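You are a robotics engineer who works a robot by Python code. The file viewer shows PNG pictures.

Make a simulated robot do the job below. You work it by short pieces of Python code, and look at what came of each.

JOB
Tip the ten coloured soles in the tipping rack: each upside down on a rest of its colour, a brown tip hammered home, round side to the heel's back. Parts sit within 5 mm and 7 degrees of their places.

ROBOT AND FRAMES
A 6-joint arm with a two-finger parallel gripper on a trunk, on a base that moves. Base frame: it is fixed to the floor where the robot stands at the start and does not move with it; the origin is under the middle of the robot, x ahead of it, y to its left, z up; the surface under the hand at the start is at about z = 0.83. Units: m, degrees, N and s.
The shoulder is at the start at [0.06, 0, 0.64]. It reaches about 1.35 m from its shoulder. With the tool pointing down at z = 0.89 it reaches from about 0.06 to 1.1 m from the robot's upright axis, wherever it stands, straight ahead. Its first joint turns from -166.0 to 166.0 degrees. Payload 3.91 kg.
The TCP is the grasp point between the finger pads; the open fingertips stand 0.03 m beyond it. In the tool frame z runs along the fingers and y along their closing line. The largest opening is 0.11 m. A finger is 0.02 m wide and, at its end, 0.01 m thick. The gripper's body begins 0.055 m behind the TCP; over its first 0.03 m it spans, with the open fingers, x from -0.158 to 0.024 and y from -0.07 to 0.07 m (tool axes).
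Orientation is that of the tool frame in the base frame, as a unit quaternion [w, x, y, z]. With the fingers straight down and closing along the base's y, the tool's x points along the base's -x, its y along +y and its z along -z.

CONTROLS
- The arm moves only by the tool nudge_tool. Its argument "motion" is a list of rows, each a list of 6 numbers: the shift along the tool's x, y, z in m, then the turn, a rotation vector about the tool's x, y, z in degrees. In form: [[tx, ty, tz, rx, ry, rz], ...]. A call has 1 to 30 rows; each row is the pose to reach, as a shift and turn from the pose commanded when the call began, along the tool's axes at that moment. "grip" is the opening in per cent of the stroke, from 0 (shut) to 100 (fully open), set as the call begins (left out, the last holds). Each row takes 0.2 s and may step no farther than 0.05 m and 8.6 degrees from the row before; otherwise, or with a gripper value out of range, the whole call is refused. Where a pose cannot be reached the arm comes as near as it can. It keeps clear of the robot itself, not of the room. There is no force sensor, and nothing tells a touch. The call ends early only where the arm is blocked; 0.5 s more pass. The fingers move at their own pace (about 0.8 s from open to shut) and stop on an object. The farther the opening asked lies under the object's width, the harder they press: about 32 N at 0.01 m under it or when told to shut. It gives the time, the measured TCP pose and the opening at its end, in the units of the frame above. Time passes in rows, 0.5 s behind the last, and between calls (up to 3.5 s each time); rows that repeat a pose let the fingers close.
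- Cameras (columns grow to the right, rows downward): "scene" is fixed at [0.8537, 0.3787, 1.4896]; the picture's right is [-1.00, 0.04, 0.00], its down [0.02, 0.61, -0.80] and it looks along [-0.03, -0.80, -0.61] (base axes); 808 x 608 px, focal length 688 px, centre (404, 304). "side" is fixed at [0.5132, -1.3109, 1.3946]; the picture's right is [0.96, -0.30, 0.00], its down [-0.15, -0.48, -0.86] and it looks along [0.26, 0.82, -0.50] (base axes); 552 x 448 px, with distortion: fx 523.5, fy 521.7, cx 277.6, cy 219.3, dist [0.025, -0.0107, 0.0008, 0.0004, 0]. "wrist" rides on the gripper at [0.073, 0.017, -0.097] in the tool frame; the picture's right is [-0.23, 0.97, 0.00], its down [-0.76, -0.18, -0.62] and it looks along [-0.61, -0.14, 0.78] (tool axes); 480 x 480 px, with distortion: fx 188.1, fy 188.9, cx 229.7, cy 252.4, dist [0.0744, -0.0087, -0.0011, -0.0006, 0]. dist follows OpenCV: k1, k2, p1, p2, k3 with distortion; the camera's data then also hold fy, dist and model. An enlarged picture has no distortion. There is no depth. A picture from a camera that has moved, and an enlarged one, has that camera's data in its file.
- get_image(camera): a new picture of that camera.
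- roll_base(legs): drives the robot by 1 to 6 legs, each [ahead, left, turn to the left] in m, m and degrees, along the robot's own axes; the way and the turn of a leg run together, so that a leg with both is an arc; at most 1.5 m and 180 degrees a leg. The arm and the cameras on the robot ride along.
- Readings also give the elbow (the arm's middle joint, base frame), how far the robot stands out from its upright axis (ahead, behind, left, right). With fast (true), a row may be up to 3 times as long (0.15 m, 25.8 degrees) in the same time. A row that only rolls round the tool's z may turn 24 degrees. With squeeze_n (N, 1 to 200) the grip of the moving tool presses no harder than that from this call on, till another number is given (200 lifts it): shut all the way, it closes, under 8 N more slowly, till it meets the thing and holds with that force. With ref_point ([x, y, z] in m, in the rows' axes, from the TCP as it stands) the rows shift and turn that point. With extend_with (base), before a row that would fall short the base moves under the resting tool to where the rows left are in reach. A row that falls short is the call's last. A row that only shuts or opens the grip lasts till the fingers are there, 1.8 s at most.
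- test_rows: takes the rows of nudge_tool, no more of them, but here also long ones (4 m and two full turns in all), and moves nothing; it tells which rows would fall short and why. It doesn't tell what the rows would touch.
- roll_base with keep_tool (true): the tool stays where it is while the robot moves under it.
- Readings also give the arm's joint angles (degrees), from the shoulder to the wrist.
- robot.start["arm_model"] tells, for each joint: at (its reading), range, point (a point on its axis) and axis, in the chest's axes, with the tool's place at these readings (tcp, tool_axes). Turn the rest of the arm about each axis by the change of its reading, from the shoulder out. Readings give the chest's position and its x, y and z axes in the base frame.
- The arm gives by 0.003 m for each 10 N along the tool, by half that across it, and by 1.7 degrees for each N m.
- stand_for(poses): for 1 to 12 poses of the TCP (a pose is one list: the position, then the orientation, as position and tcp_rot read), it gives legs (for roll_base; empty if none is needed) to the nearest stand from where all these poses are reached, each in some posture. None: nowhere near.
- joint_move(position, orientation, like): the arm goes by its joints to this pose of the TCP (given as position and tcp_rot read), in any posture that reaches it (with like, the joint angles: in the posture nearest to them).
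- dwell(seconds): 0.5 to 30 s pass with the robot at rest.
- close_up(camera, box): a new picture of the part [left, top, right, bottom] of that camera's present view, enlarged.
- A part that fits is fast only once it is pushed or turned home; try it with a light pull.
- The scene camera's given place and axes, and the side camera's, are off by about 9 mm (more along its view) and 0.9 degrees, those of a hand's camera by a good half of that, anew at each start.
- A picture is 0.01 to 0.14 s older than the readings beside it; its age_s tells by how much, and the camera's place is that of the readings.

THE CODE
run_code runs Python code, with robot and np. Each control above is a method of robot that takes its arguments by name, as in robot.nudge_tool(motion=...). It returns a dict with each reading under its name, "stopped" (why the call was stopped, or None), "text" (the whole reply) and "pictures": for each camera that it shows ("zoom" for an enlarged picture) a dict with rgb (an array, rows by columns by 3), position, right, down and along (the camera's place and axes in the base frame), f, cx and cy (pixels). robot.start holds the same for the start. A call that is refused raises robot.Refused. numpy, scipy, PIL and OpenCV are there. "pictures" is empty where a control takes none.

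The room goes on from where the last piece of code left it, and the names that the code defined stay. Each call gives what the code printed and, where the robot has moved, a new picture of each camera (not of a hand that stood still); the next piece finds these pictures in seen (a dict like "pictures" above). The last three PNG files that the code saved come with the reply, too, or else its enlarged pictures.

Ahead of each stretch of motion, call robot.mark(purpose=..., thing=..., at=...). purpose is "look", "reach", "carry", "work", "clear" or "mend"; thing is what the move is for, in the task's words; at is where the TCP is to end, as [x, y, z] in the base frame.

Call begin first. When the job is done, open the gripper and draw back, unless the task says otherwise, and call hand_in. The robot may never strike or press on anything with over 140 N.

Request:
begin()

```text
The code runs in /workdir/runs/start0.
time_s: 0.0
position: [0.5808, -0.1274, 1.1325]
tcp_rot: [-0.001, 0.0, 1.0, 0.0]
grip_width: 0.1101
joint angles: [13.8, -5.1, 0.0, 89.1, 0.0, 96.0, -13.8]
elbow: [0.0534, 0.0016, 1.2342]
robot x, y, heading: [0.0018, 0.0012, 0.0]
stands out: [0.741, 0.305, 0.305, 0.305]
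chest position: [0.0622, -0.0004, 0.6392]
chest axes: [[1.0, 0.0, -0.0025], [0.0, 1.0, 0.0004], [0.0025, -0.0004, 1.0]]
at 0 s; pictures: scene, wrist, side
```

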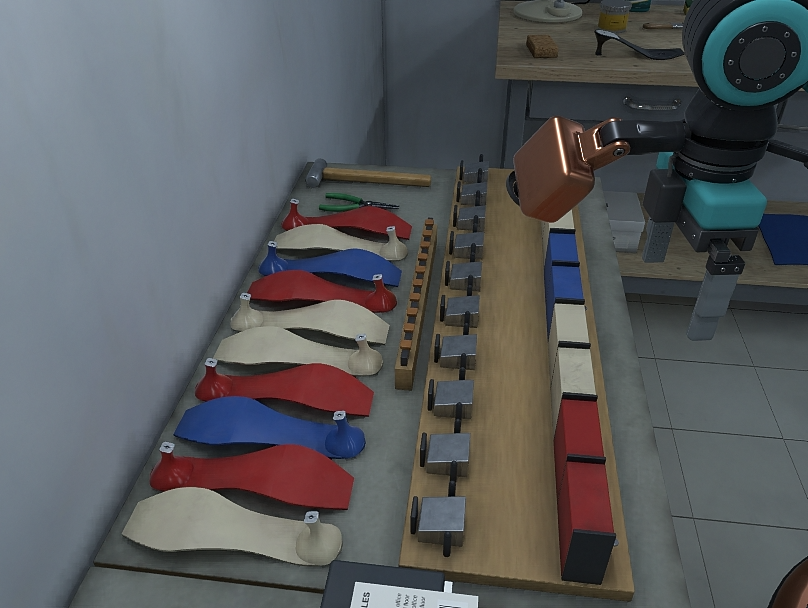

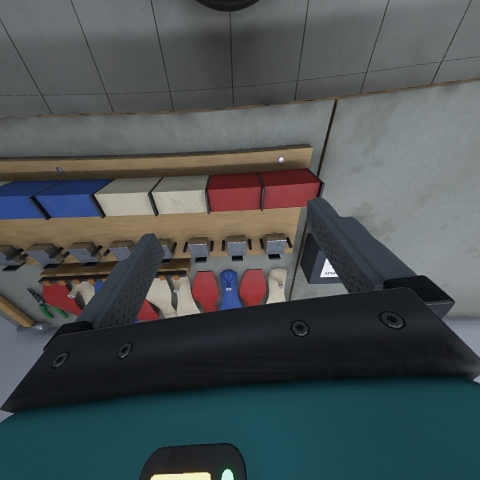

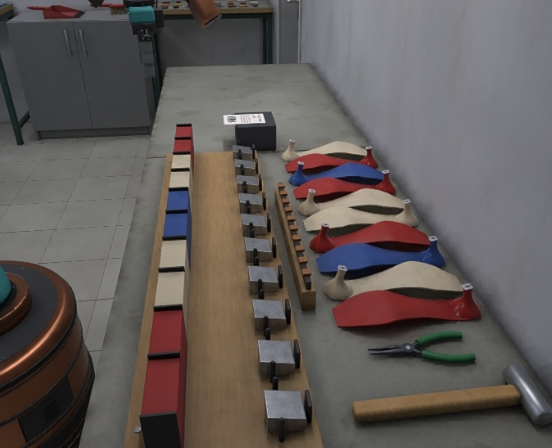

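```python
import json
from PIL import Image
print({k:v for k,v in robot.start.items() if k not in('pictures',)})
for k,p in robot.start['pictures'].items():
    print(k,{a:b for a,b in p.items() if a!='rgb'},p['rgb'].shape)
r=robot.close_up(camera='scene',box=[100,350,440,605])
print({a:b for a,b in r['pictures']['zoom'].items() if a!='rgb'}, r['pictures']['zoom']['rgb'].shape)
r=robot.close_up(camera='scene',box=[380,400,660,608])
r=robot.close_up(camera='scene',box=[220,140,520,365])
```

```text
{'stopped': None, 'text': 'time_s: 0.0\nposition: [0.5808, -0.1274, 1.1325]\ntcp_rot: [-0.001, 0.0, 1.0, 0.0]\ngrip_width: 0.1101\njoint angles: [13.8, -5.1, 0.0, 89.1, 0.0, 96.0, -13.8]\nelbow: [0.0534, 0.0016, 1.2342]\nrobot x, y, heading: [0.0018, 0.0012, 0.0]\nstands out: [0.741, 0.305, 0.305, 0.305]\nchest position: [0.0622, -0.0004, 0.6392]\nchest axes: [[1.0, 0.0, -0.0025], [0.0, 1.0, 0.0004], [0.0025, -0.0004, 1.0]]', 'time_s': 0.0, 'position': [0.5808, -0.1274, 1.1325], 'tcp_rot': [-0.001, 0.0, 1.0, 0.0], 'grip_width': 0.1101, 'joint angles': [13.8, -5.1, 0.0, 89.1, 0.0, 96.0, -13.8], 'elbow': [0.0534, 0.0016, 1.2342], 'robot x, y, heading': [0.0018, 0.0012, 0.0], 'stands out': [0.741, 0.305, 0.305, 0.305], 'chest position': [0.0622, -0.0004, 0.6392], 'chest axes': [[1.0, 0.0, -0.0025], [0.0, 1.0, 0.0004], [0.0025, -0.0004, 1.0]], 'arm_model': {'at': [13.78, -5.14, 0.0, 89.08, 0.02, 95.98, -13.78], 'range': [[-164.0, 164.0], [-84.0, 118.0], [0.0, 0.0], [2.0, 147.0], [-164.0, 164.0], [-115.0, 115.0], [-172.0, 172.0]], 'point': [[-0.0012, 0.0002, -0.1493], [-0.0016, 0.0002, 0.0007], [-0.0175, 0.0041, 0.1778], [-0.0099, 0.0021, 0.5952], [0.1543, -0.0381, 0.6601], [0.5136, -0.1263, 0.7003], [0.5139, -0.1263, 0.6303]], 'axis': [[0.0025, -0.0004, -1.0], [0.2382, 0.9712, 0.0002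], [0.0, 0.0, 0.0], [0.2382, 0.9712, 0.0002], [0.9655, -0.2368, 0.108], [0.2381, 0.9712, 0.0006], [0.0039, -0.0004, -1.0]], 'slides': [False, False, False, False, False, False, False], 'tcp': [0.5144, -0.1263, 0.4953], 'tool_axes': [[-1.0, 0.0, -0.0039], [0.0, 1.0, -0.0004], [0.0039, -0.0004, -1.0]]}}
scene {'position': array([0.8537, 0.3787, 1.4896]), 'right': array([-0.9992,  0.0402,  0.    ]), 'down': array([ 0.0243,  0.6051, -0.7958]), 'along': array([-0.032 , -0.7951, -0.6056]), 'f': 687.6, 'cx': 404.0, 'cy': 304.0, 'age_s': 0.03} (608, 808, 3)
wrist {'position': array([ 0.505 , -0.1119,  1.2295]), 'right': array([2.283e-01, 9.735e-01, 9.000e-04]), 'down': array([ 0.7613, -0.1791,  0.6232]), 'along': array([ 0.6069, -0.1416, -0.7821]), 'f': 188.1, 'cx': 229.7, 'cy': 252.4, 'fy': 188.9, 'dist': array([ 0.0744, -0.0087, -0.0011, -0.0006,  0.    ]), 'model': 'radial', 'age_s': 0.04} (480, 480, 3)
side {'position': array([ 0.5132, -1.3109,  1.3946]), 'right': array([ 0.9551, -0.2963,  0.    ]), 'down': array([-0.1495, -0.4818, -0.8635]), 'along': array([ 0.2559,  0.8247, -0.5044]), 'f': 523.5, 'cx': 277.6, 'cy': 219.3, 'fy': 521.7, 'dist': array([ 0.025 , -0.0107,  0.0008,  0.0004,  0.    ]), 'model': 'radial', 'age_s': 0.031} (448, 552, 3)
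{'position': array([0.8537, 0.3787, 1.4896]), 'right': array([-0.9992,  0.0402,  0.    ]), 'down': array([ 0.0243,  0.6051, -0.7958]), 'along': array([-0.032 , -0.7951, -0.6056]), 'f': 1634.1, 'cx': 722.4, 'cy': -108.3, 'age_s': 0.03} (608, 808, 3)
at 0 s; pictures: 002_zoom.png, 003_zoom.png, 004_zoom.png
```

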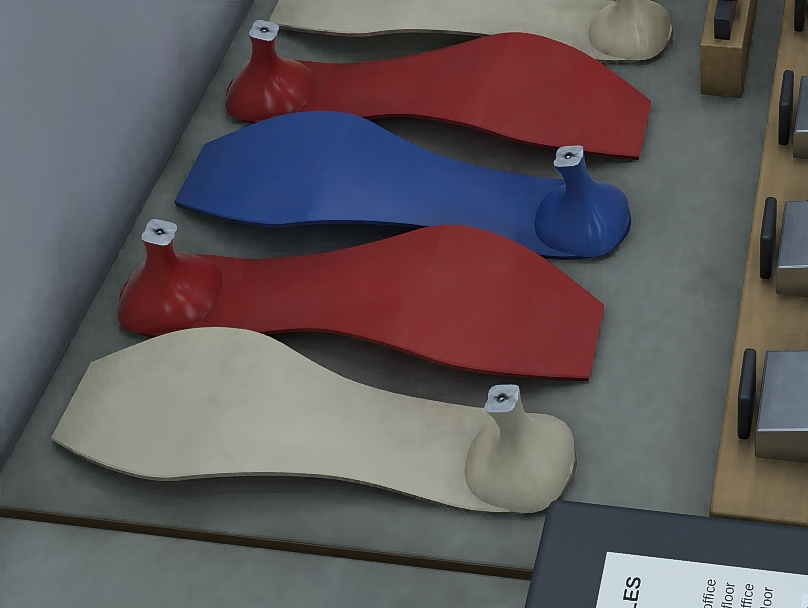

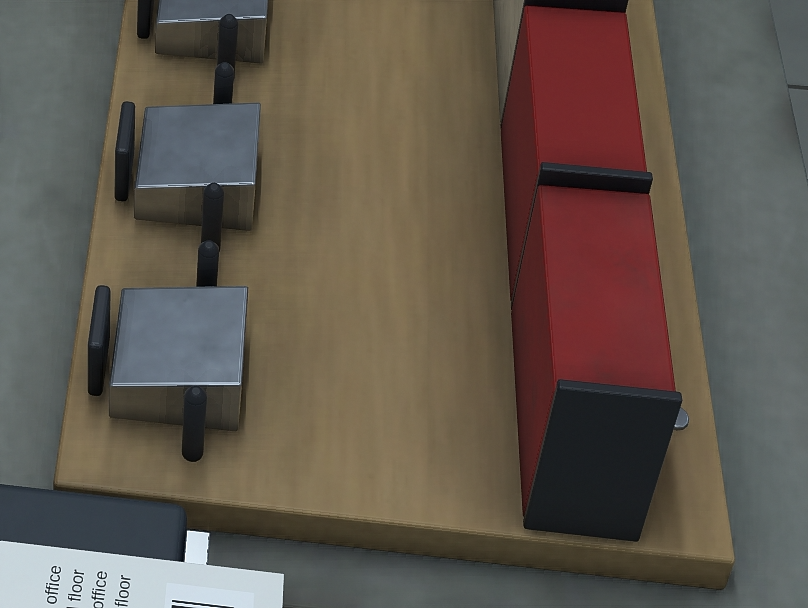

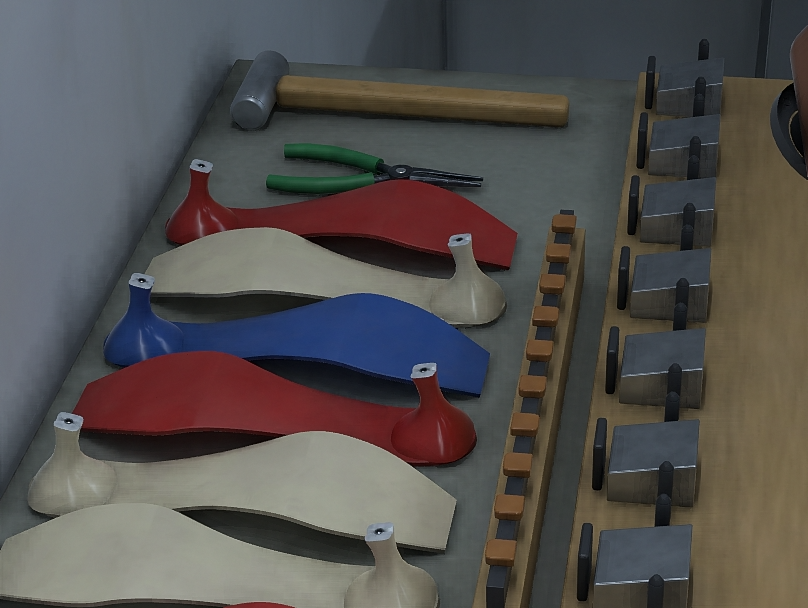

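```python
r=robot.close_up(camera='scene',box=[340,300,474,400])
r=robot.close_up(camera='scene',box=[370,205,504,305])
r=robot.close_up(camera='scene',box=[260,480,394,580])
```

```text
at 0 s; pictures: 005_zoom.png, 006_zoom.png, 007_zoom.png
```

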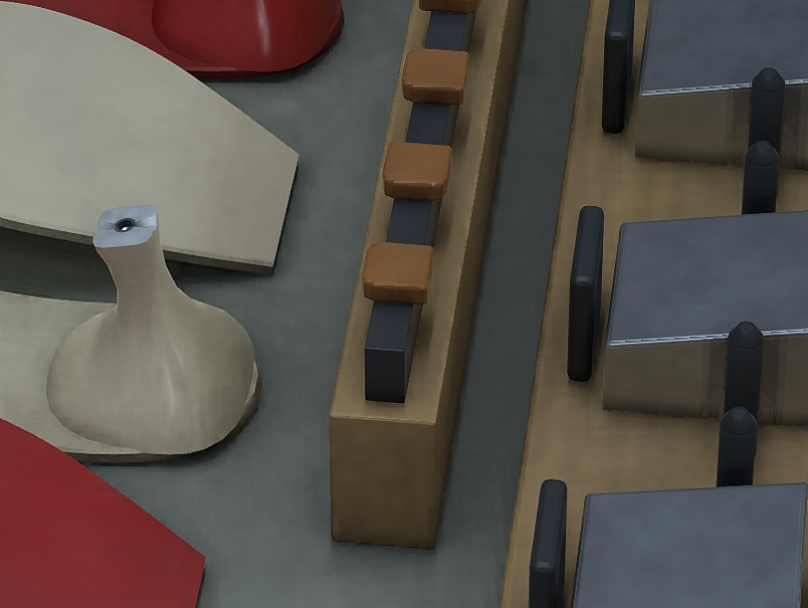

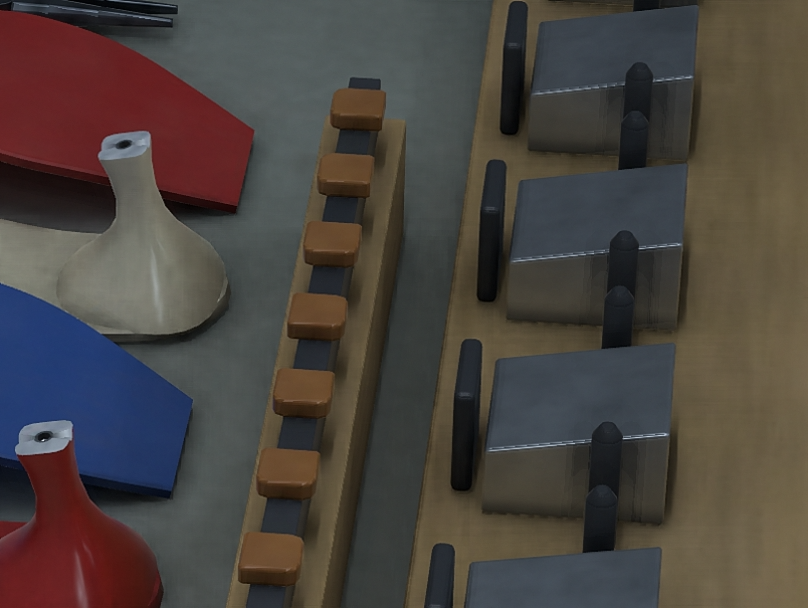

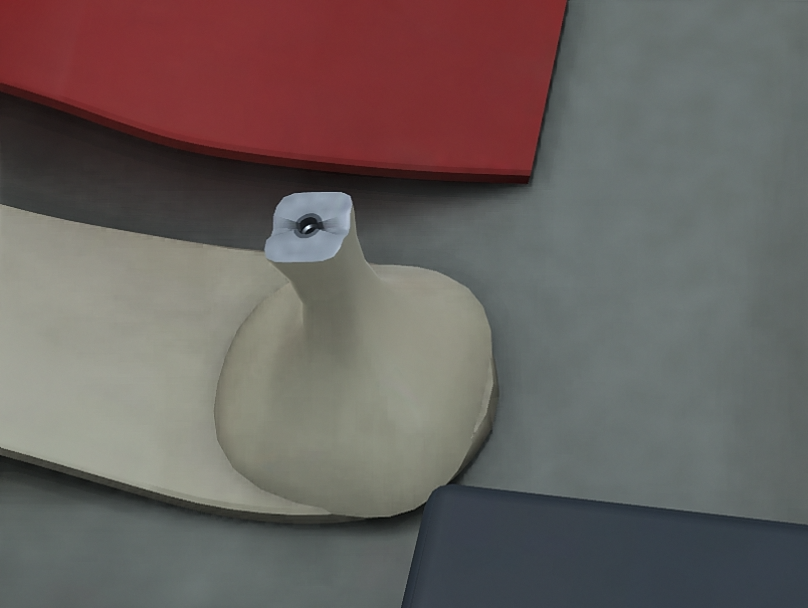

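```python
r=robot.close_up(camera='side',box=[240,170,400,330])
r=robot.close_up(camera='side',box=[320,270,552,448])
r=robot.close_up(camera='side',box=[205,90,305,170])
```

```text
at 0 s; pictures: 008_zoom.png, 009_zoom.png, 010_zoom.png
```

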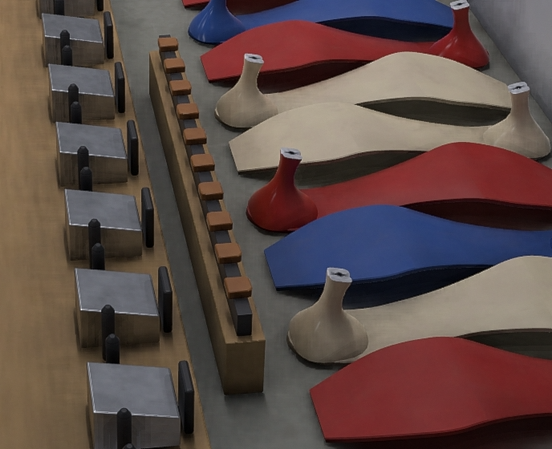

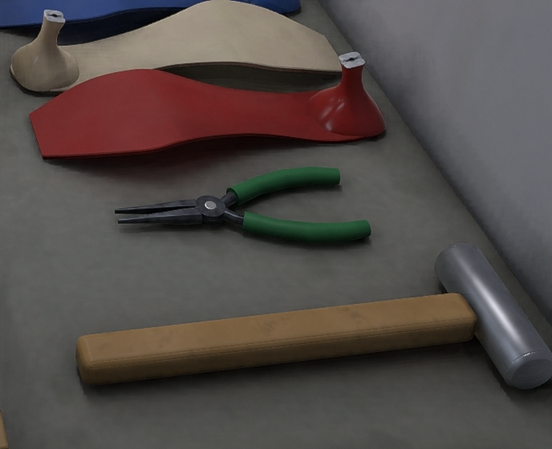

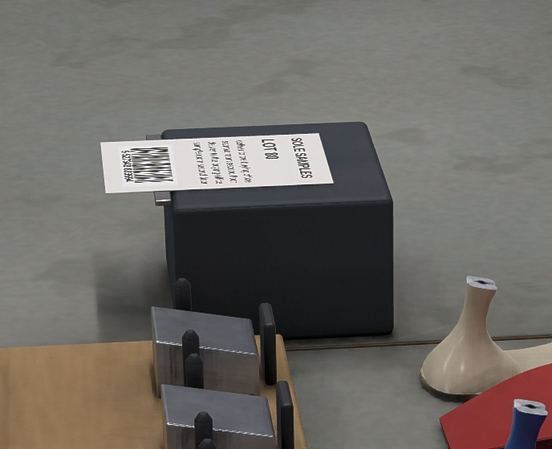

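```python
import time, cv2, os, pickle
print(os.getcwd(), os.listdir('.'))
from scipy.spatial.transform import Rotation as Rot
from scipy.optimize import least_squares
np.set_printoptions(precision=4,suppress=True,linewidth=160)
r=robot.close_up(camera='scene',box=[490,60,808,360])
print({a:b for a,b in r['pictures']['zoom'].items() if a!='rgb'}, r['pictures']['zoom']['rgb'].shape)
r=robot.close_up(camera='side',box=[70,0,250,120])
print({a:b for a,b in r['pictures']['zoom'].items() if a!='rgb'}, r['pictures']['zoom']['rgb'].shape)
r=robot.close_up(camera='wrist',box=[120,140,360,380])
print({a:b for a,b in r['pictures']['zoom'].items() if a!='rgb'}, r['pictures']['zoom']['rgb'].shape)
print(r.keys(), r['text'])
```

```text
/workdir/runs/start0 ['now.json', '.link', '.new', '.mark', '.shown', 'printed.txt', 'pics']
{'position': array([0.8537, 0.3787, 1.4896]), 'right': array([-0.9992,  0.0402,  0.    ]), 'down': array([ 0.0243,  0.6051, -0.7958]), 'along': array([-0.032 , -0.7951, -0.6056]), 'f': 1393.6, 'cx': -10.8, 'cy': 494.5, 'age_s': 0.03} (608, 808, 3)
{'position': array([ 0.5132, -1.3109,  1.3946]), 'right': array([ 0.9551, -0.2963,  0.    ]), 'down': array([-0.1495, -0.4818, -0.8635]), 'along': array([ 0.2559,  0.8247, -0.5044]), 'f': 1611.7, 'cx': 636.7, 'cy': 706.6, 'age_s': 0.031} (449, 552, 3)
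{'position': array([ 0.505 , -0.1119,  1.2295]), 'right': array([0.2283, 0.9735, 0.0009]), 'down': array([ 0.7613, -0.1791,  0.6232]), 'along': array([ 0.6069, -0.1416, -0.7821]), 'f': 386.6, 'cx': 220.1, 'cy': 225.0, 'age_s': 0.04} (480, 480, 3)
dict_keys(['stopped', 'text', '2.06 times; it has an f, cx and cy of its own', 'pictures']) 2.06 times; it has an f, cx and cy of its own
at 0 s; pictures: 011_zoom.png, 012_zoom.png, 013_zoom.png
```

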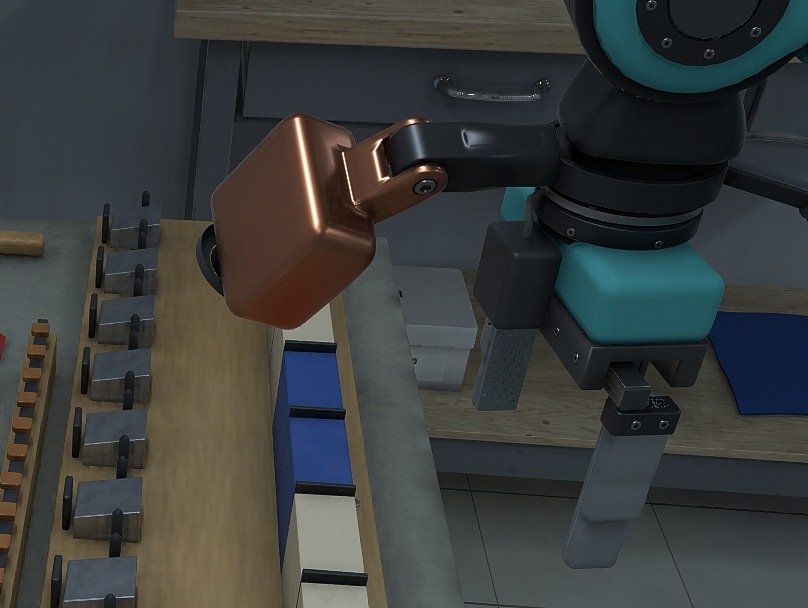

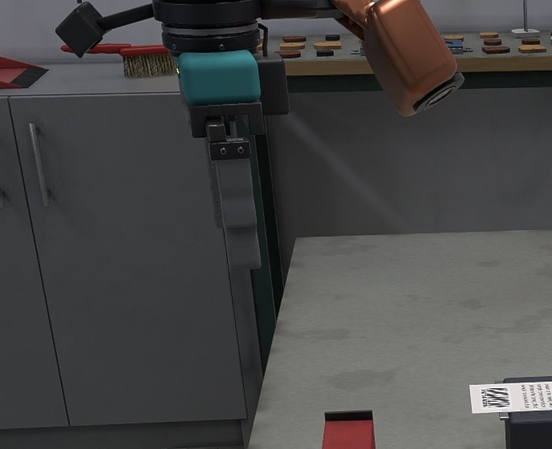

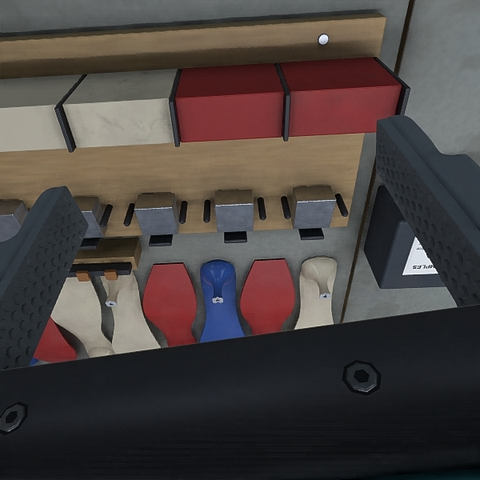

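```python
lib = r'''
import numpy as np, cv2, pickle, os
from PIL import Image
from scipy.spatial.transform import Rotation as Rot
from scipy.optimize import least_squares
SIZE={'scene':(808,608),'side':(552,448),'wrist':(480,480)}
def q2R(q): return Rot.from_quat([q[1],q[2],q[3],q[0]]).as_matrix()
def R2q(R):
    q=Rot.from_matrix(R).as_quat(); return [float(q[3]),float(q[0]),float(q[1]),float(q[2])]
def camRaw(p):
    R=np.array([p['right'],p['down'],p['along']],float).T
    U,_,Vt=np.linalg.svd(R); return U@Vt, np.array(p['position'],float)
def save(img,name):
    Image.fromarray(np.ascontiguousarray(np.clip(img,0,255).astype(np.uint8))).save(name)
def mosaic(robot,cam,box,z=6):
    """undistorted pinhole mosaic of box (orig px) at zoom z"""
    W,H=SIZE[cam]; tw,th=W/z,H/z
    base=robot.start['pictures'][cam]; F=base['f']*z
    l,t,r,b=box
    nx=int(np.ceil((r-l-tw)/(tw*0.85)))+1 if r-l>tw else 1
    ny=int(np.ceil((b-t-th)/(th*0.85)))+1 if b-t>th else 1
    xs=np.linspace(l,max(l,r-tw),nx); ys=np.linspace(t,max(t,b-th),ny)
    cx=(base['cx']-l)*z; cy=(base['cy']-t)*z
    MW,MH=int((r-l)*z),int((b-t)*z)
    acc=np.zeros((MH,MW,3),np.float32); wt=np.zeros((MH,MW),np.float32)
    for y in ys:
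        for x in xs:
            x0=min(max(0,x),W-tw); y0=min(max(0,y),H-th)
            p=robot.close_up(camera=cam,box=[int(round(x0)),int(round(y0)),int(round(x0+tw)),int(round(y0+th))])['pictures']['zoom']
            s=F/p['f']; M=np.array([[s,0,cx-s*p['cx']],[0,s,cy-s*p['cy']]])
            h,w=p['rgb'].shape[:2]
            wx=np.minimum(np.arange(w)+1,np.arange(w)[::-1]+1).clip(0,30); wy=np.minimum(np.arange(h)+1,np.arange(h)[::-1]+1).clip(0,30)
            ww=(wy[:,None]*wx[None,:]).astype(np.float32)
            im=cv2.warpAffine(p['rgb'].astype(np.float32),M,(MW,MH),flags=cv2.INTER_CUBIC,borderMode=cv2.BORDER_REPLICATE)
            w2=cv2.warpAffine(ww,M,(MW,MH))
            acc+=im*w2[...,None]; wt+=w2
    out=dict(p); out.update(rgb=np.clip(acc/np.maximum(wt,1e-6)[...,None],0,255).astype(np.uint8),f=F,cx=cx,cy=cy,cam=cam)
    return out
'''
open('lib1.py','w').write(lib); exec(lib)
t0=time.time()
MS=mosaic(robot,'scene',[80,140,660,608],6)
print(time.time()-t0)
MD=mosaic(robot,'side',[100,100,552,448],6)
print(time.time()-t0, MS['rgb'].shape, MD['rgb'].shape)
pickle.dump((MS,MD),open('mos0.pkl','wb'))
save(cv2.resize(MS['rgb'],None,fx=1/3,fy=1/3,interpolation=cv2.INTER_AREA),'a.png')
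save(cv2.resize(MD['rgb'],None,fx=1/2.5,fy=1/2.5,interpolation=cv2.INTER_AREA),'b.png')
```

```text
89.04792165756226
135.26002740859985 (2808, 3480, 3) (2088, 2712, 3)
at 0 s; pictures: a.png, b.png
```

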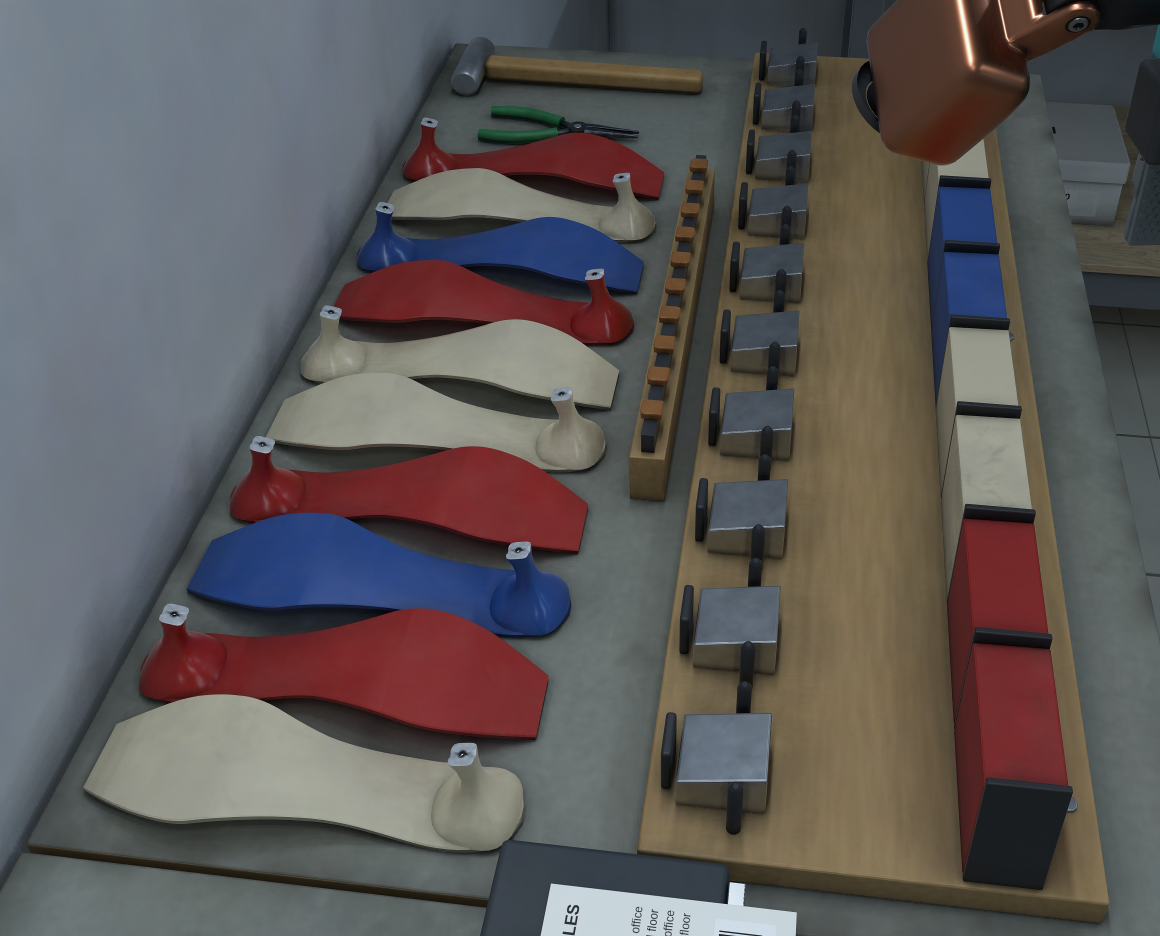

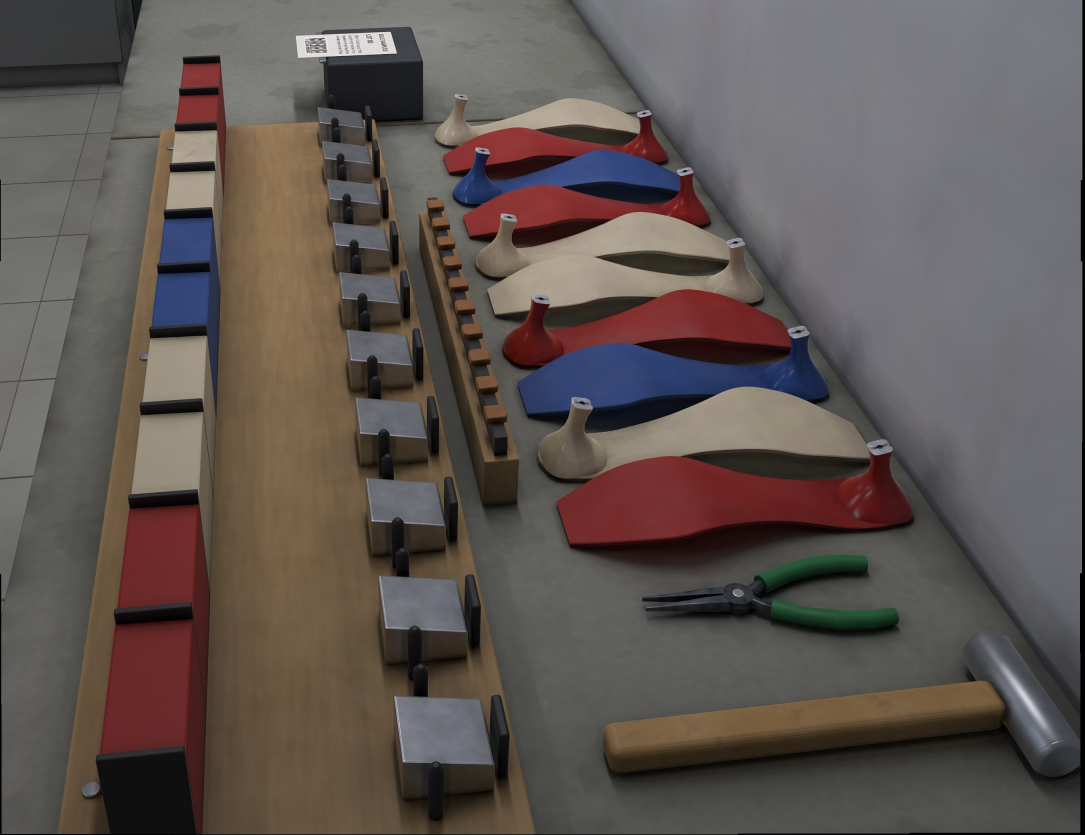

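```python
lib2=r'''
def crop(p,c,h,s=1):
    x0,y0=int(round(c[0]-h)),int(round(c[1]-h))
    M=np.array([[s,0,-x0*s],[0,s,-y0*s]],float)
    im=cv2.warpAffine(p['rgb'],M,(int(2*h*s),int(2*h*s)),flags=cv2.INTER_CUBIC)
    return im,x0,y0
def atlas(items,ncol,name,gain=1.0):
    h=max(i.shape[0] for i in items); w=max(i.shape[1] for i in items)
    nr=(len(items)+ncol-1)//ncol
    A=np.zeros((nr*(h+2),ncol*(w+2),3),np.uint8)
    for k,i in enumerate(items):
        r,c=divmod(k,ncol); A[r*(h+2):r*(h+2)+i.shape[0],c*(w+2):c*(w+2)+i.shape[1]]=np.clip(i.astype(float)*gain,0,255)
    save(A,name)
def cross(im,x,y,col=(0,255,0),r=4):
    cv2.line(im,(int((x-r)*16),int(y*16)),(int((x+r)*16),int(y*16)),col,1,cv2.LINE_AA,4)
    cv2.line(im,(int(x*16),int((y-r)*16)),(int(x*16),int((y+r)*16)),col,1,cv2.LINE_AA,4)
'''
open('lib2.py','w').write(lib2); exec(lib2)
hs=np.array([(462,754),(174,614),(518,550),(262,443),(561,394),(330,312),(595,274),(384,207),(621,177),(429,122)])*3.0
hd=np.array([(461,97),(644,113),(482,151),(685,171),(509,217),(736,242),(540,299),(798,330),(581,402),(879,447)])*2.5
it=[crop(MS,c,50,2)[0] for c in hs]+[crop(MD,c,50,2)[0] for c in hd]
atlas(it,5,'a.png')
```

```text
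at 0 s; pictures: a.png
```

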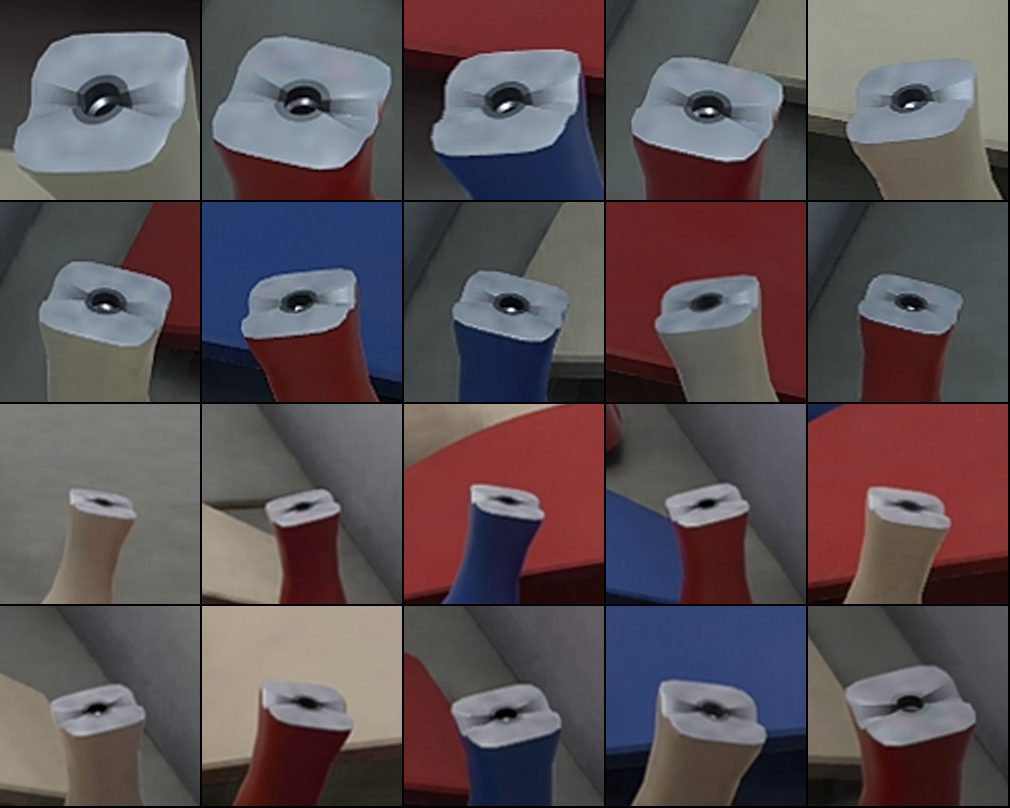

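```python
ts=np.array([(102,99),(100,104),(102,101),(101,108),(102,98),(105,98),(96,99),(107,101),(100,100),(102,100)])
td=np.array([(102,99),(100,103),(103,96),(101,99),(100,102),(97,102),(104,96),(102,107),(105,103),(101,97)])
HS=np.round(hs-50)+ts/2; HD=np.round(hd-50)+td/2
lib3=r'''
CORR={'scene':np.zeros(6),'side':np.zeros(6),'wrist':np.zeros(6)}  # rotvec (cam axes), shift (cam axes)
def pose(p,corr=None):
    R,t=camRaw(p); c=(corr or CORR)[p['cam']]
    return R@Rot.from_rotvec(c[:3]).as_matrix(), t+R@c[3:6]
def ray(p,uv,corr=None):
    R,t=pose(p,corr); d=R@np.array([(uv[0]-p['cx'])/p['f'],(uv[1]-p['cy'])/p['f'],1.0]); return t,d/np.linalg.norm(d)
def proj(p,P,corr=None):
    R,t=pose(p,corr); X=(np.asarray(P,float)-t)@R
    return np.stack([p['cx']+p['f']*X[...,0]/X[...,2],p['cy']+p['f']*X[...,1]/X[...,2]],-1)
def tri(obs,corr=None):
    A=np.zeros((3,3)); b=np.zeros(3); rs=[ray(p,uv,corr) for p,uv in obs]
    for t,d in rs:
        M=np.eye(3)-np.outer(d,d); A+=M; b+=M@t
    P=np.linalg.solve(A,b)
    return P,[np.linalg.norm(np.cross(P-t,d)) for t,d in rs]
def onz(p,uv,z,corr=None):
    t,d=ray(p,uv,corr); return t+d*(z-t[2])/d[2]
def onplane(p,uv,P0,n,corr=None):
    t,d=ray(p,uv,corr); return t+d*((np.asarray(P0)-t)@n)/(d@n)
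'''
open('lib3.py','w').write(lib3); exec(lib3)
for i in range(10):
    P,e=tri([(MS,HS[i]),(MD,HD[i])]); print(i,P,np.array(e))
def T(s,d): 
    P,e=tri([(MS,np.array(s)*3.),(MD,np.array(d)*2.5)]); return P,round(e[0],4)
print('hammer end',T((701,80),(612,742)))
print('plier pivot',T((578,125),(738,593)))
print('tip0',T((651,406),(436,203)), 'tip9',T((698,163),(495,410)))
print('anv0 corners',T((769,714),(319,114)),T((767,783),(318,107)),T((685,714),(362,121)))
print('rack corner',T((639,852),(375,120)),T((1107,904),(161,130)))
print('toe0',T((986,782),(220,57)),T((1072,790),(183,59)))
```

```text
0 [ 0.9367 -0.0676  0.8711] [0.0029 0.0029]
1 [ 1.111  -0.1711  0.8702] [0.0023 0.0023]
2 [ 0.9115 -0.2127  0.8715] [0.0022 0.0022]
3 [ 1.0855 -0.3169  0.8709] [0.0015 0.0015]
4 [ 0.8857 -0.3598  0.8719] [0.0012 0.0012]
5 [ 1.0597 -0.4634  0.8714] [0.0006 0.0006]
6 [ 0.8606 -0.5034  0.8725] [0.0004 0.0004]
7 [ 1.0343 -0.6082  0.8719] [0.0002 0.0002]
8 [ 0.8354 -0.6471  0.8729] [0.0005 0.0005]
9 [ 1.009  -0.7524  0.8721] [0.0012 0.0012]
hammer end (array([ 0.7476, -0.8971,  0.8364]), np.float64(0.0003))
plier pivot (array([ 0.8731, -0.813 ,  0.8328]), np.float64(0.0012))
tip0 (array([ 0.8246, -0.3321,  0.8822]), np.float64(0.0016)) tip9 (array([ 0.7684, -0.6506,  0.8833]), np.float64(0.0006))
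anv0 corners (array([ 0.7723, -0.0815,  0.8767]), np.float64(0.0023)) (array([ 0.7783, -0.0442,  0.8694]), np.float64(0.0035)) (array([ 0.8169, -0.091 ,  0.8668]), np.float64(0.0024))
rack corner (array([ 0.8462, -0.0272,  0.8384]), np.float64(0.0043)) (array([0.6117, 0.0135, 0.8407]), np.float64(0.0034))
toe0 (array([ 0.6816, -0.0032,  0.9236]), np.float64(0.0035)) (array([0.6424, 0.003 , 0.9237]), np.float64(0.0037))
at 0 s; pictures: none, as the robot has not moved
```

```python
MW0=mosaic(robot,'wrist',[0,130,350,330],5)
print(MW0['rgb'].shape)
save(MW0['rgb'][:, :875],'a.png'); save(MW0['rgb'][:, 875:],'b.png')
```

```text
(1000, 1750, 3)
at 0 s; pictures: a.png, b.png
```

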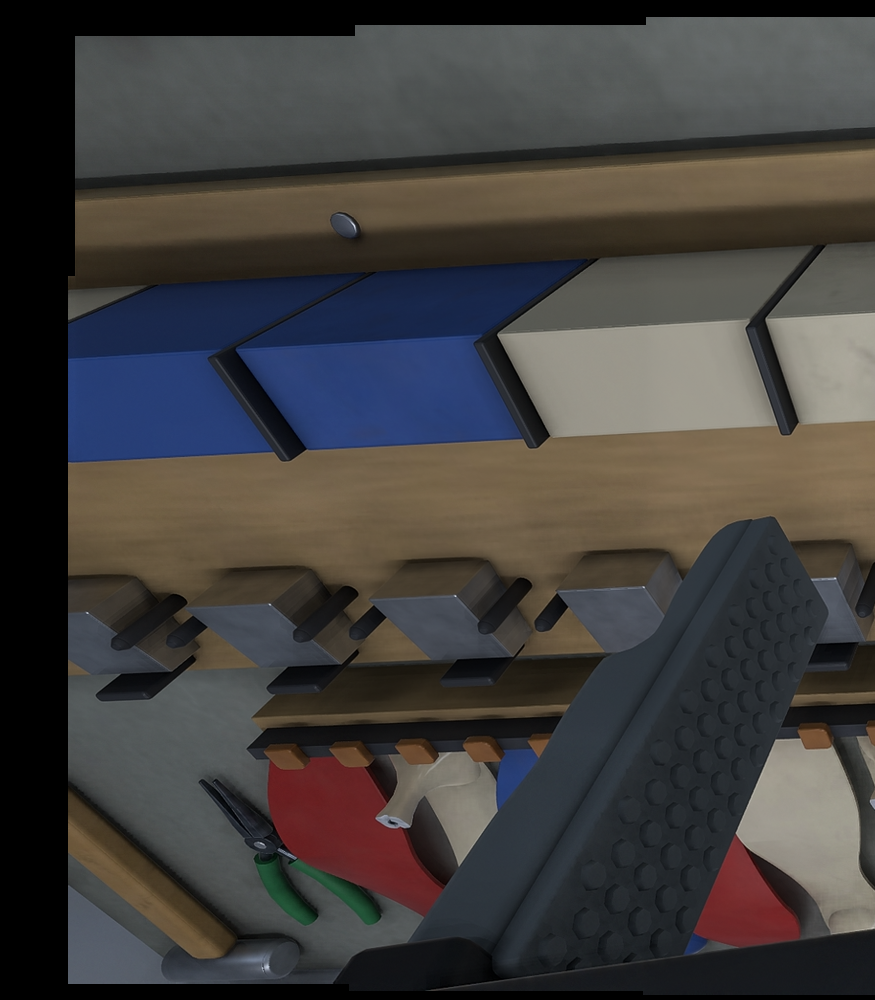

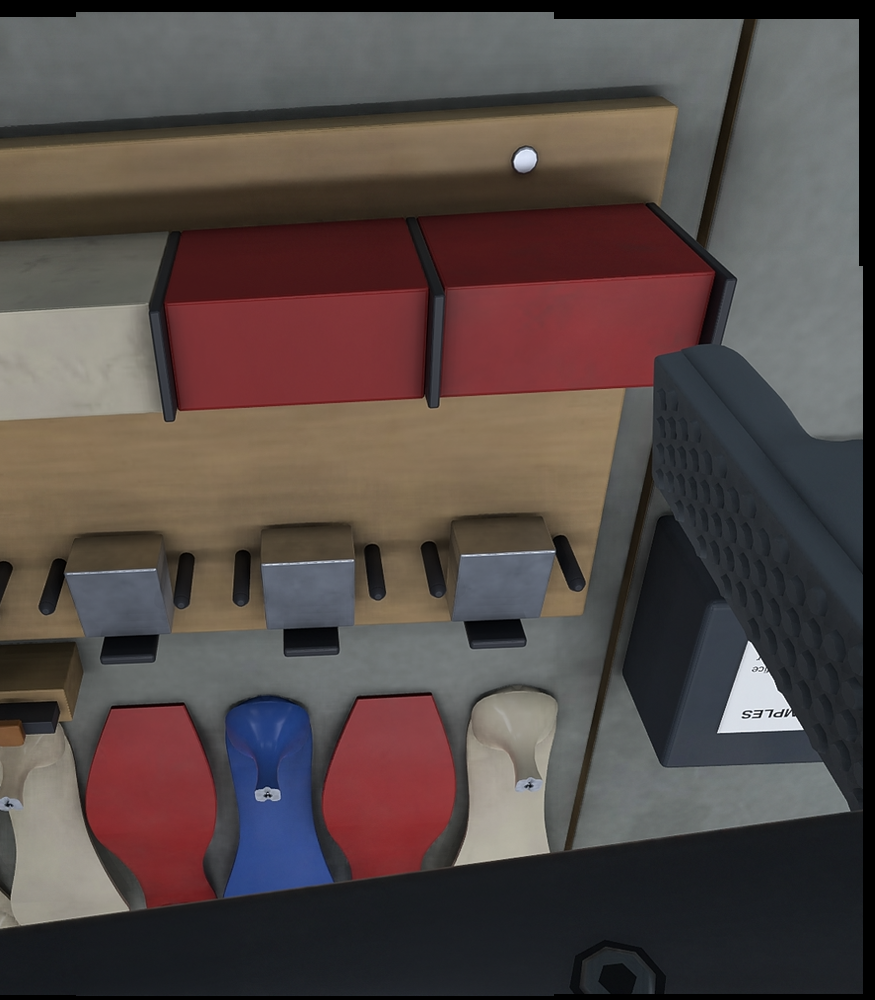

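```python
def S(x,y): return (MS,np.array([x*3.,y*3.]))
def D(x,y): return (MD,np.array([x*2.5,y*2.5]))
def Wa(x,y): return (MW0,np.array([x,y],float))
def Wb(x,y): return (MW0,np.array([x+875,y],float))
F={}
for i in range(10): F['H%d'%i]=[(MS,HS[i]),(MD,HD[i])]
F['H0'].append(Wb(529,785)); F['H2'].append(Wb(267,794)); F['H4'].append(Wb(10,804)); F['H8'].append(Wa(393,822))
F['rackF']=[S(1107,904),D(161,130),Wb(677,106)]
F['rackB']=[S(639,852),D(375,120),Wb(584,613)]
F['piv']=[S(578,125),D(738,593),Wa(262,845)]
F['a0f-']=[S(771,714),D(319,121),Wb(459,556)]
F['a0f+']=[S(768,783),D(318,107),Wb(554,550)]
F['toe1+']=[S(535,737),D(443,158),Wb(431,696)]
F['toe1-']=[S(549,678),D(446,172),Wb(357,699)]
F['toe3+']=[S(579,550),D(463,218),Wb(184,707)]
F['toe3-']=[S(588,505),D(467,236),Wb(112,709)]
def showF(names,h=30,s=3,ncol=6,name='a.png',gain=1.3):
    it=[]
    for n in names:
        for p,uv in F[n]:
            im,x0,y0=crop(p,uv,h,s); im=im.copy()
            cross(im,(uv[0]-x0)*s,(uv[1]-y0)*s,r=5)
            cv2.putText(im,n+' '+p['cam'][:2],(2,12),0,0.45,(255,255,0),1)
            it.append(im)
    atlas(it,ncol,name,gain)
showF(['H0','H2','H4','H8','rackF','rackB','piv','a0f-','a0f+','toe1+','toe1-','toe3+','toe3-'],h=25,s=3,ncol=6)
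```

```text
at 0 s; pictures: a.png
```

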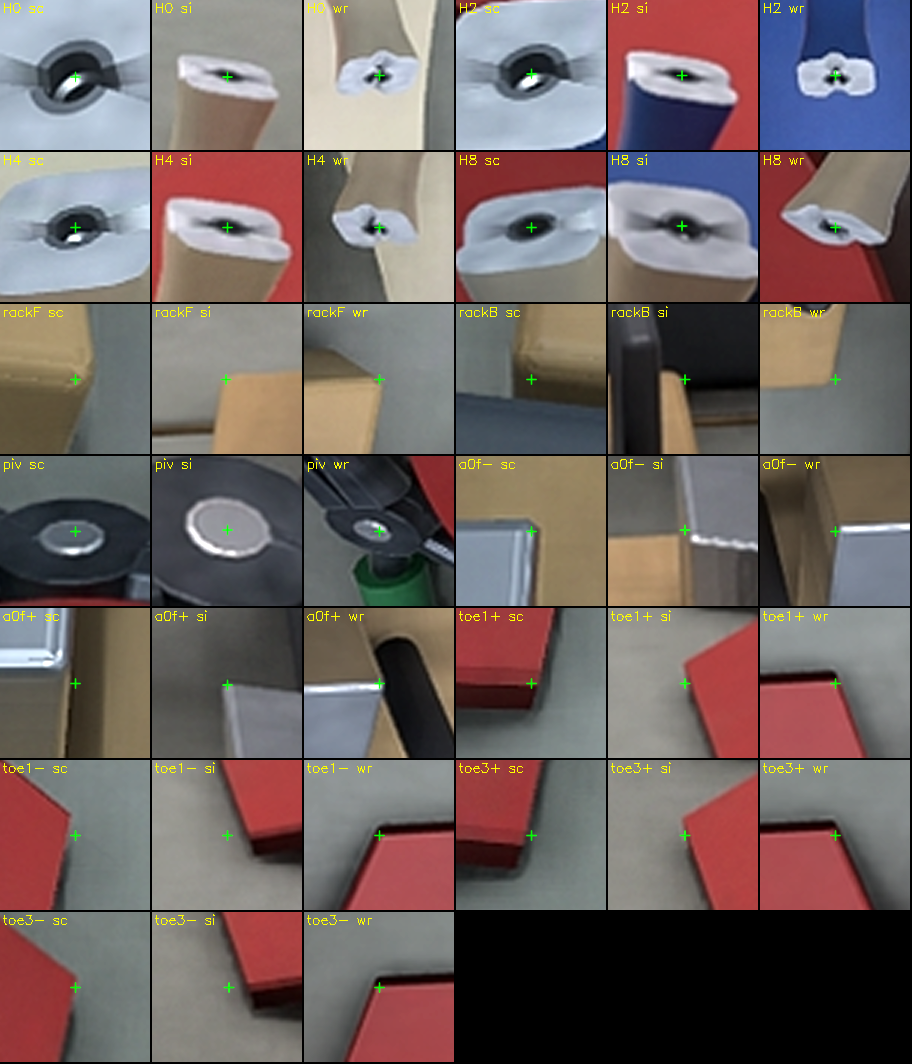

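```python
off={'rackF':[(16,4),(-2,-4),(0,0)],'rackB':[(-18,-7),(-2,-8),(-1,4)],'piv':[(-3,4),(0,-6),(-10,-4)],'a0f-':[(6,-11),(6,8),(1,-6)],'a0f+':[(-7,-16),(-3,0),(4,0)],
'toe1+':[(5,2),(0,-19),(1,-2)],'toe1-':[(-4,-20),(24,3),(0,0)],'toe3+':[(-8,11),(-1,-17),(1,-3)],'toe3-':[(1,-10),(21,-2),(0,-2)]}
for n,o in off.items(): F[n]=[(p,uv+np.array(d)/3) for (p,uv),d in zip(F[n],o)]
def Z(cam,box):
    p=robot.close_up(camera=cam,box=[int(round(b)) for b in box])['pictures']['zoom']; p['cam']=cam; return p
G0s=Z('scene',[625,205,805,341+5]); G0d=Z('side',[100,20,192,95])
P0=np.array(robot.start['position']); R0=q2R(robot.start['tcp_rot'])
for p,n in((G0s,'a.png'),(G0d,'b.png')):
    im=p['rgb'].copy()
    for sx in(-1,1):
        for y in(-.065,-.055,.055,.065):
            cross(im,*proj(p,P0+R0@np.array([sx*.01,y,.03])))
    save(im*1.3,n)
```

```text
at 0 s; pictures: a.png, b.png
```

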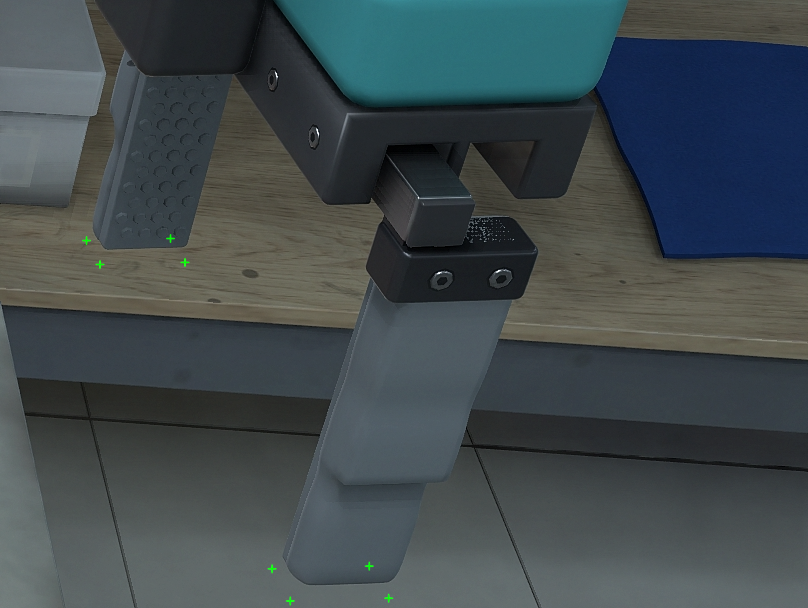

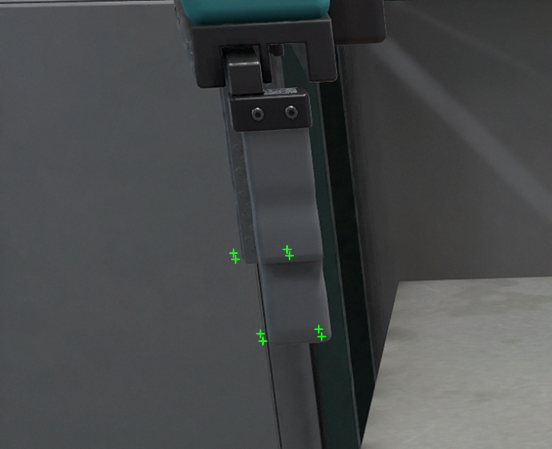

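```python
lib4=r'''
def bundle(F,G,toolpts,samez=(),verbose=True,corr0=None):
    """F: static features name->[(pic,uv)], G: list of (pic,uv,Ptcp,Rtcp,width,name,sx,sy,sig); toolpts name->(xyz, free)
    tool point = [sx*x, sy*(w/2+y), z]"""
    names=list(F); cams=['scene','side','wrist']
    X0=[ (corr0 or CORR)[c] for c in cams]+[tri(F[n])[0] for n in names]
    tn=list(toolpts); X0+=[np.array(toolpts[n][0],float) for n in tn]
    X0=np.concatenate(X0)
    def un(X):
        corr={c:X[6*i:6*i+6] for i,c in enumerate(cams)}
        pts={n:X[18+3*i:21+3*i] for i,n in enumerate(names)}
        o=18+3*len(names); tp={n:X[o+3*i:o+3+3*i] for i,n in enumerate(tn)}
        return corr,pts,tp
    def res(X,det=None):
        corr,pts,tp=un(X); r=[]
        for c in cams:
            k=0.55 if c=='wrist' else 1
            r+=list(corr[c][:3]/np.radians(0.6*k))+list(corr[c][3:]/(np.array([.005,.005,.009])*k))
        for n in names:
            for p,uv in F[n]:
                t,d=ray(p,uv,corr); R,_=pose(p,corr); X_=(pts[n]-t)@R
                e=(proj(p,pts[n],corr)-uv)/p['f']*X_[2]
                sig=0.0003 if n[0] in 'HT' else 0.0006
                r+=list(e/sig)
                if det is not None: det.append((n,p['cam'],e*1000))
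        for p,uv,P,R,w,n,sx,sy,sig in G:
            q=tp[n]; Q=P+R@np.array([sx*q[0],sy*(w/2+q[1]) if sy else q[1],q[2]])
            Rc,t=pose(p,corr); X_=(Q-t)@Rc
            e=(proj(p,Q,corr)-uv)/p['f']*X_[2]; r+=list(e/sig)
            if det is not None: det.append((n,p['cam'],e*1000))
        for n in tn: r+=list((tp[n]-toolpts[n][0])/toolpts[n][1])
        for grp in samez:
            z=np.array([pts[n][2] for n in grp]); r+=list((z-z.mean())/0.0003)
        return np.array(r)
    s=least_squares(res,X0,loss='soft_l1',x_scale=1e-3)
    det=[]; res(s.x,det); corr,pts,tp=un(s.x)
    if verbose:
        for c in cams: print(c,np.degrees(corr[c][:3]).round(2),(corr[c][3:]*1000).round(1))
        print('rms mm',np.sqrt(np.mean([d[2]@d[2] for d in det])), 'tool',tp)
        for d in det:
            if np.linalg.norm(d[2])>0.7: print('  ',d[0],d[1],d[2].round(2))
    return corr,pts,tp,s
'''
open('lib4.py','w').write(lib4); exec(lib4)
w0=0.1101
G=[(G0s,np.array([441.5,280.5]),P0,R0,w0,'scr',-1,1,.0003),(G0s,np.array([500.5,279]),P0,R0,w0,'scr',1,1,.0003),
   (G0d,np.array([257.5,114]),P0,R0,w0,'scr',1,-1,.0003),(G0d,np.array([291.5,112.5]),P0,R0,w0,'scr',-1,-1,.0003),
   (G0s,np.array([104,249]),P0,R0,w0,'tip',-1,-1,.0005),(G0s,np.array([188,247]),P0,R0,w0,'tip',1,-1,.0005),
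   (MW0,np.array([774,515]),P0,R0,w0,'tip',1,-1,.0005),(MW0,np.array([829,611]),P0,R0,w0,'tip',-1,-1,.0005),
   (MW0,np.array([654+875,355]),P0,R0,w0,'tip',1,1,.0005),(MW0,np.array([652+875,481]),P0,R0,w0,'tip',-1,1,.0005)]
TP={'scr':(np.array([.006,.015,-.04]),.02),'tip':(np.array([.01,0,.03]),.0007)}
corr,pts,tp,s=bundle(F,G,TP,samez=[['H%d'%i for i in range(10)]])
for n in pts: print(n,pts[n])
```

```text
scene [-0.18  0.14  0.35] [-2.7 -0.7  1.5]
side [-0.06 -0.27 -0.1 ] [ 1.9 -3.8  2.5]
wrist [-0.25 -0.19 -0.07] [ 3.2 -2.   6.1]
rms mm 0.24193092783264197 tool {'scr': array([ 0.0055,  0.0158, -0.0482]), 'tip': array([0.0099, 0.0006, 0.0299])}
H0 [ 0.9356 -0.064   0.8731]
H1 [ 1.1088 -0.1675  0.8729]
H2 [ 0.9104 -0.2086  0.8729]
H3 [ 1.0835 -0.3126  0.873 ]
H4 [ 0.885  -0.3544  0.873 ]
H5 [ 1.058  -0.4586  0.873 ]
H6 [ 0.8599 -0.4978  0.873 ]
H7 [ 1.0328 -0.6031  0.873 ]
H8 [ 0.8349 -0.6411  0.873 ]
H9 [ 1.0075 -0.7471  0.8729]
rackF [0.6108 0.0167 0.8409]
rackB [ 0.8459 -0.0235  0.8409]
piv [ 0.8725 -0.8068  0.8325]
a0f- [ 0.7701 -0.0842  0.8708]
a0f+ [ 0.7775 -0.0416  0.8709]
toe1+ [ 0.9008 -0.108   0.8252]
toe1- [ 0.894  -0.151   0.8252]
toe3+ [ 0.8759 -0.2512  0.8253]
toe3- [ 0.8687 -0.2938  0.8255]
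at 0 s; pictures: none, as the robot has not moved
```

```python
CORR.update(corr); PTS=pts
def grid(p,x0,y0,w,h,s=1.0,step=50,gain=1.2):
    M=np.array([[s,0,-x0*s],[0,s,-y0*s]],float)
    im=cv2.warpAffine(p['rgb'],M,(int(w*s),int(h*s)),flags=cv2.INTER_CUBIC)
    return np.clip(im*gain,0,255).astype(np.uint8)
save(grid(MS,1950,2080,450,450,2),'a.png')
save(grid(MD,930,1680,400,400,2),'b.png')
```

```text
at 0 s; pictures: a.png, b.png
```

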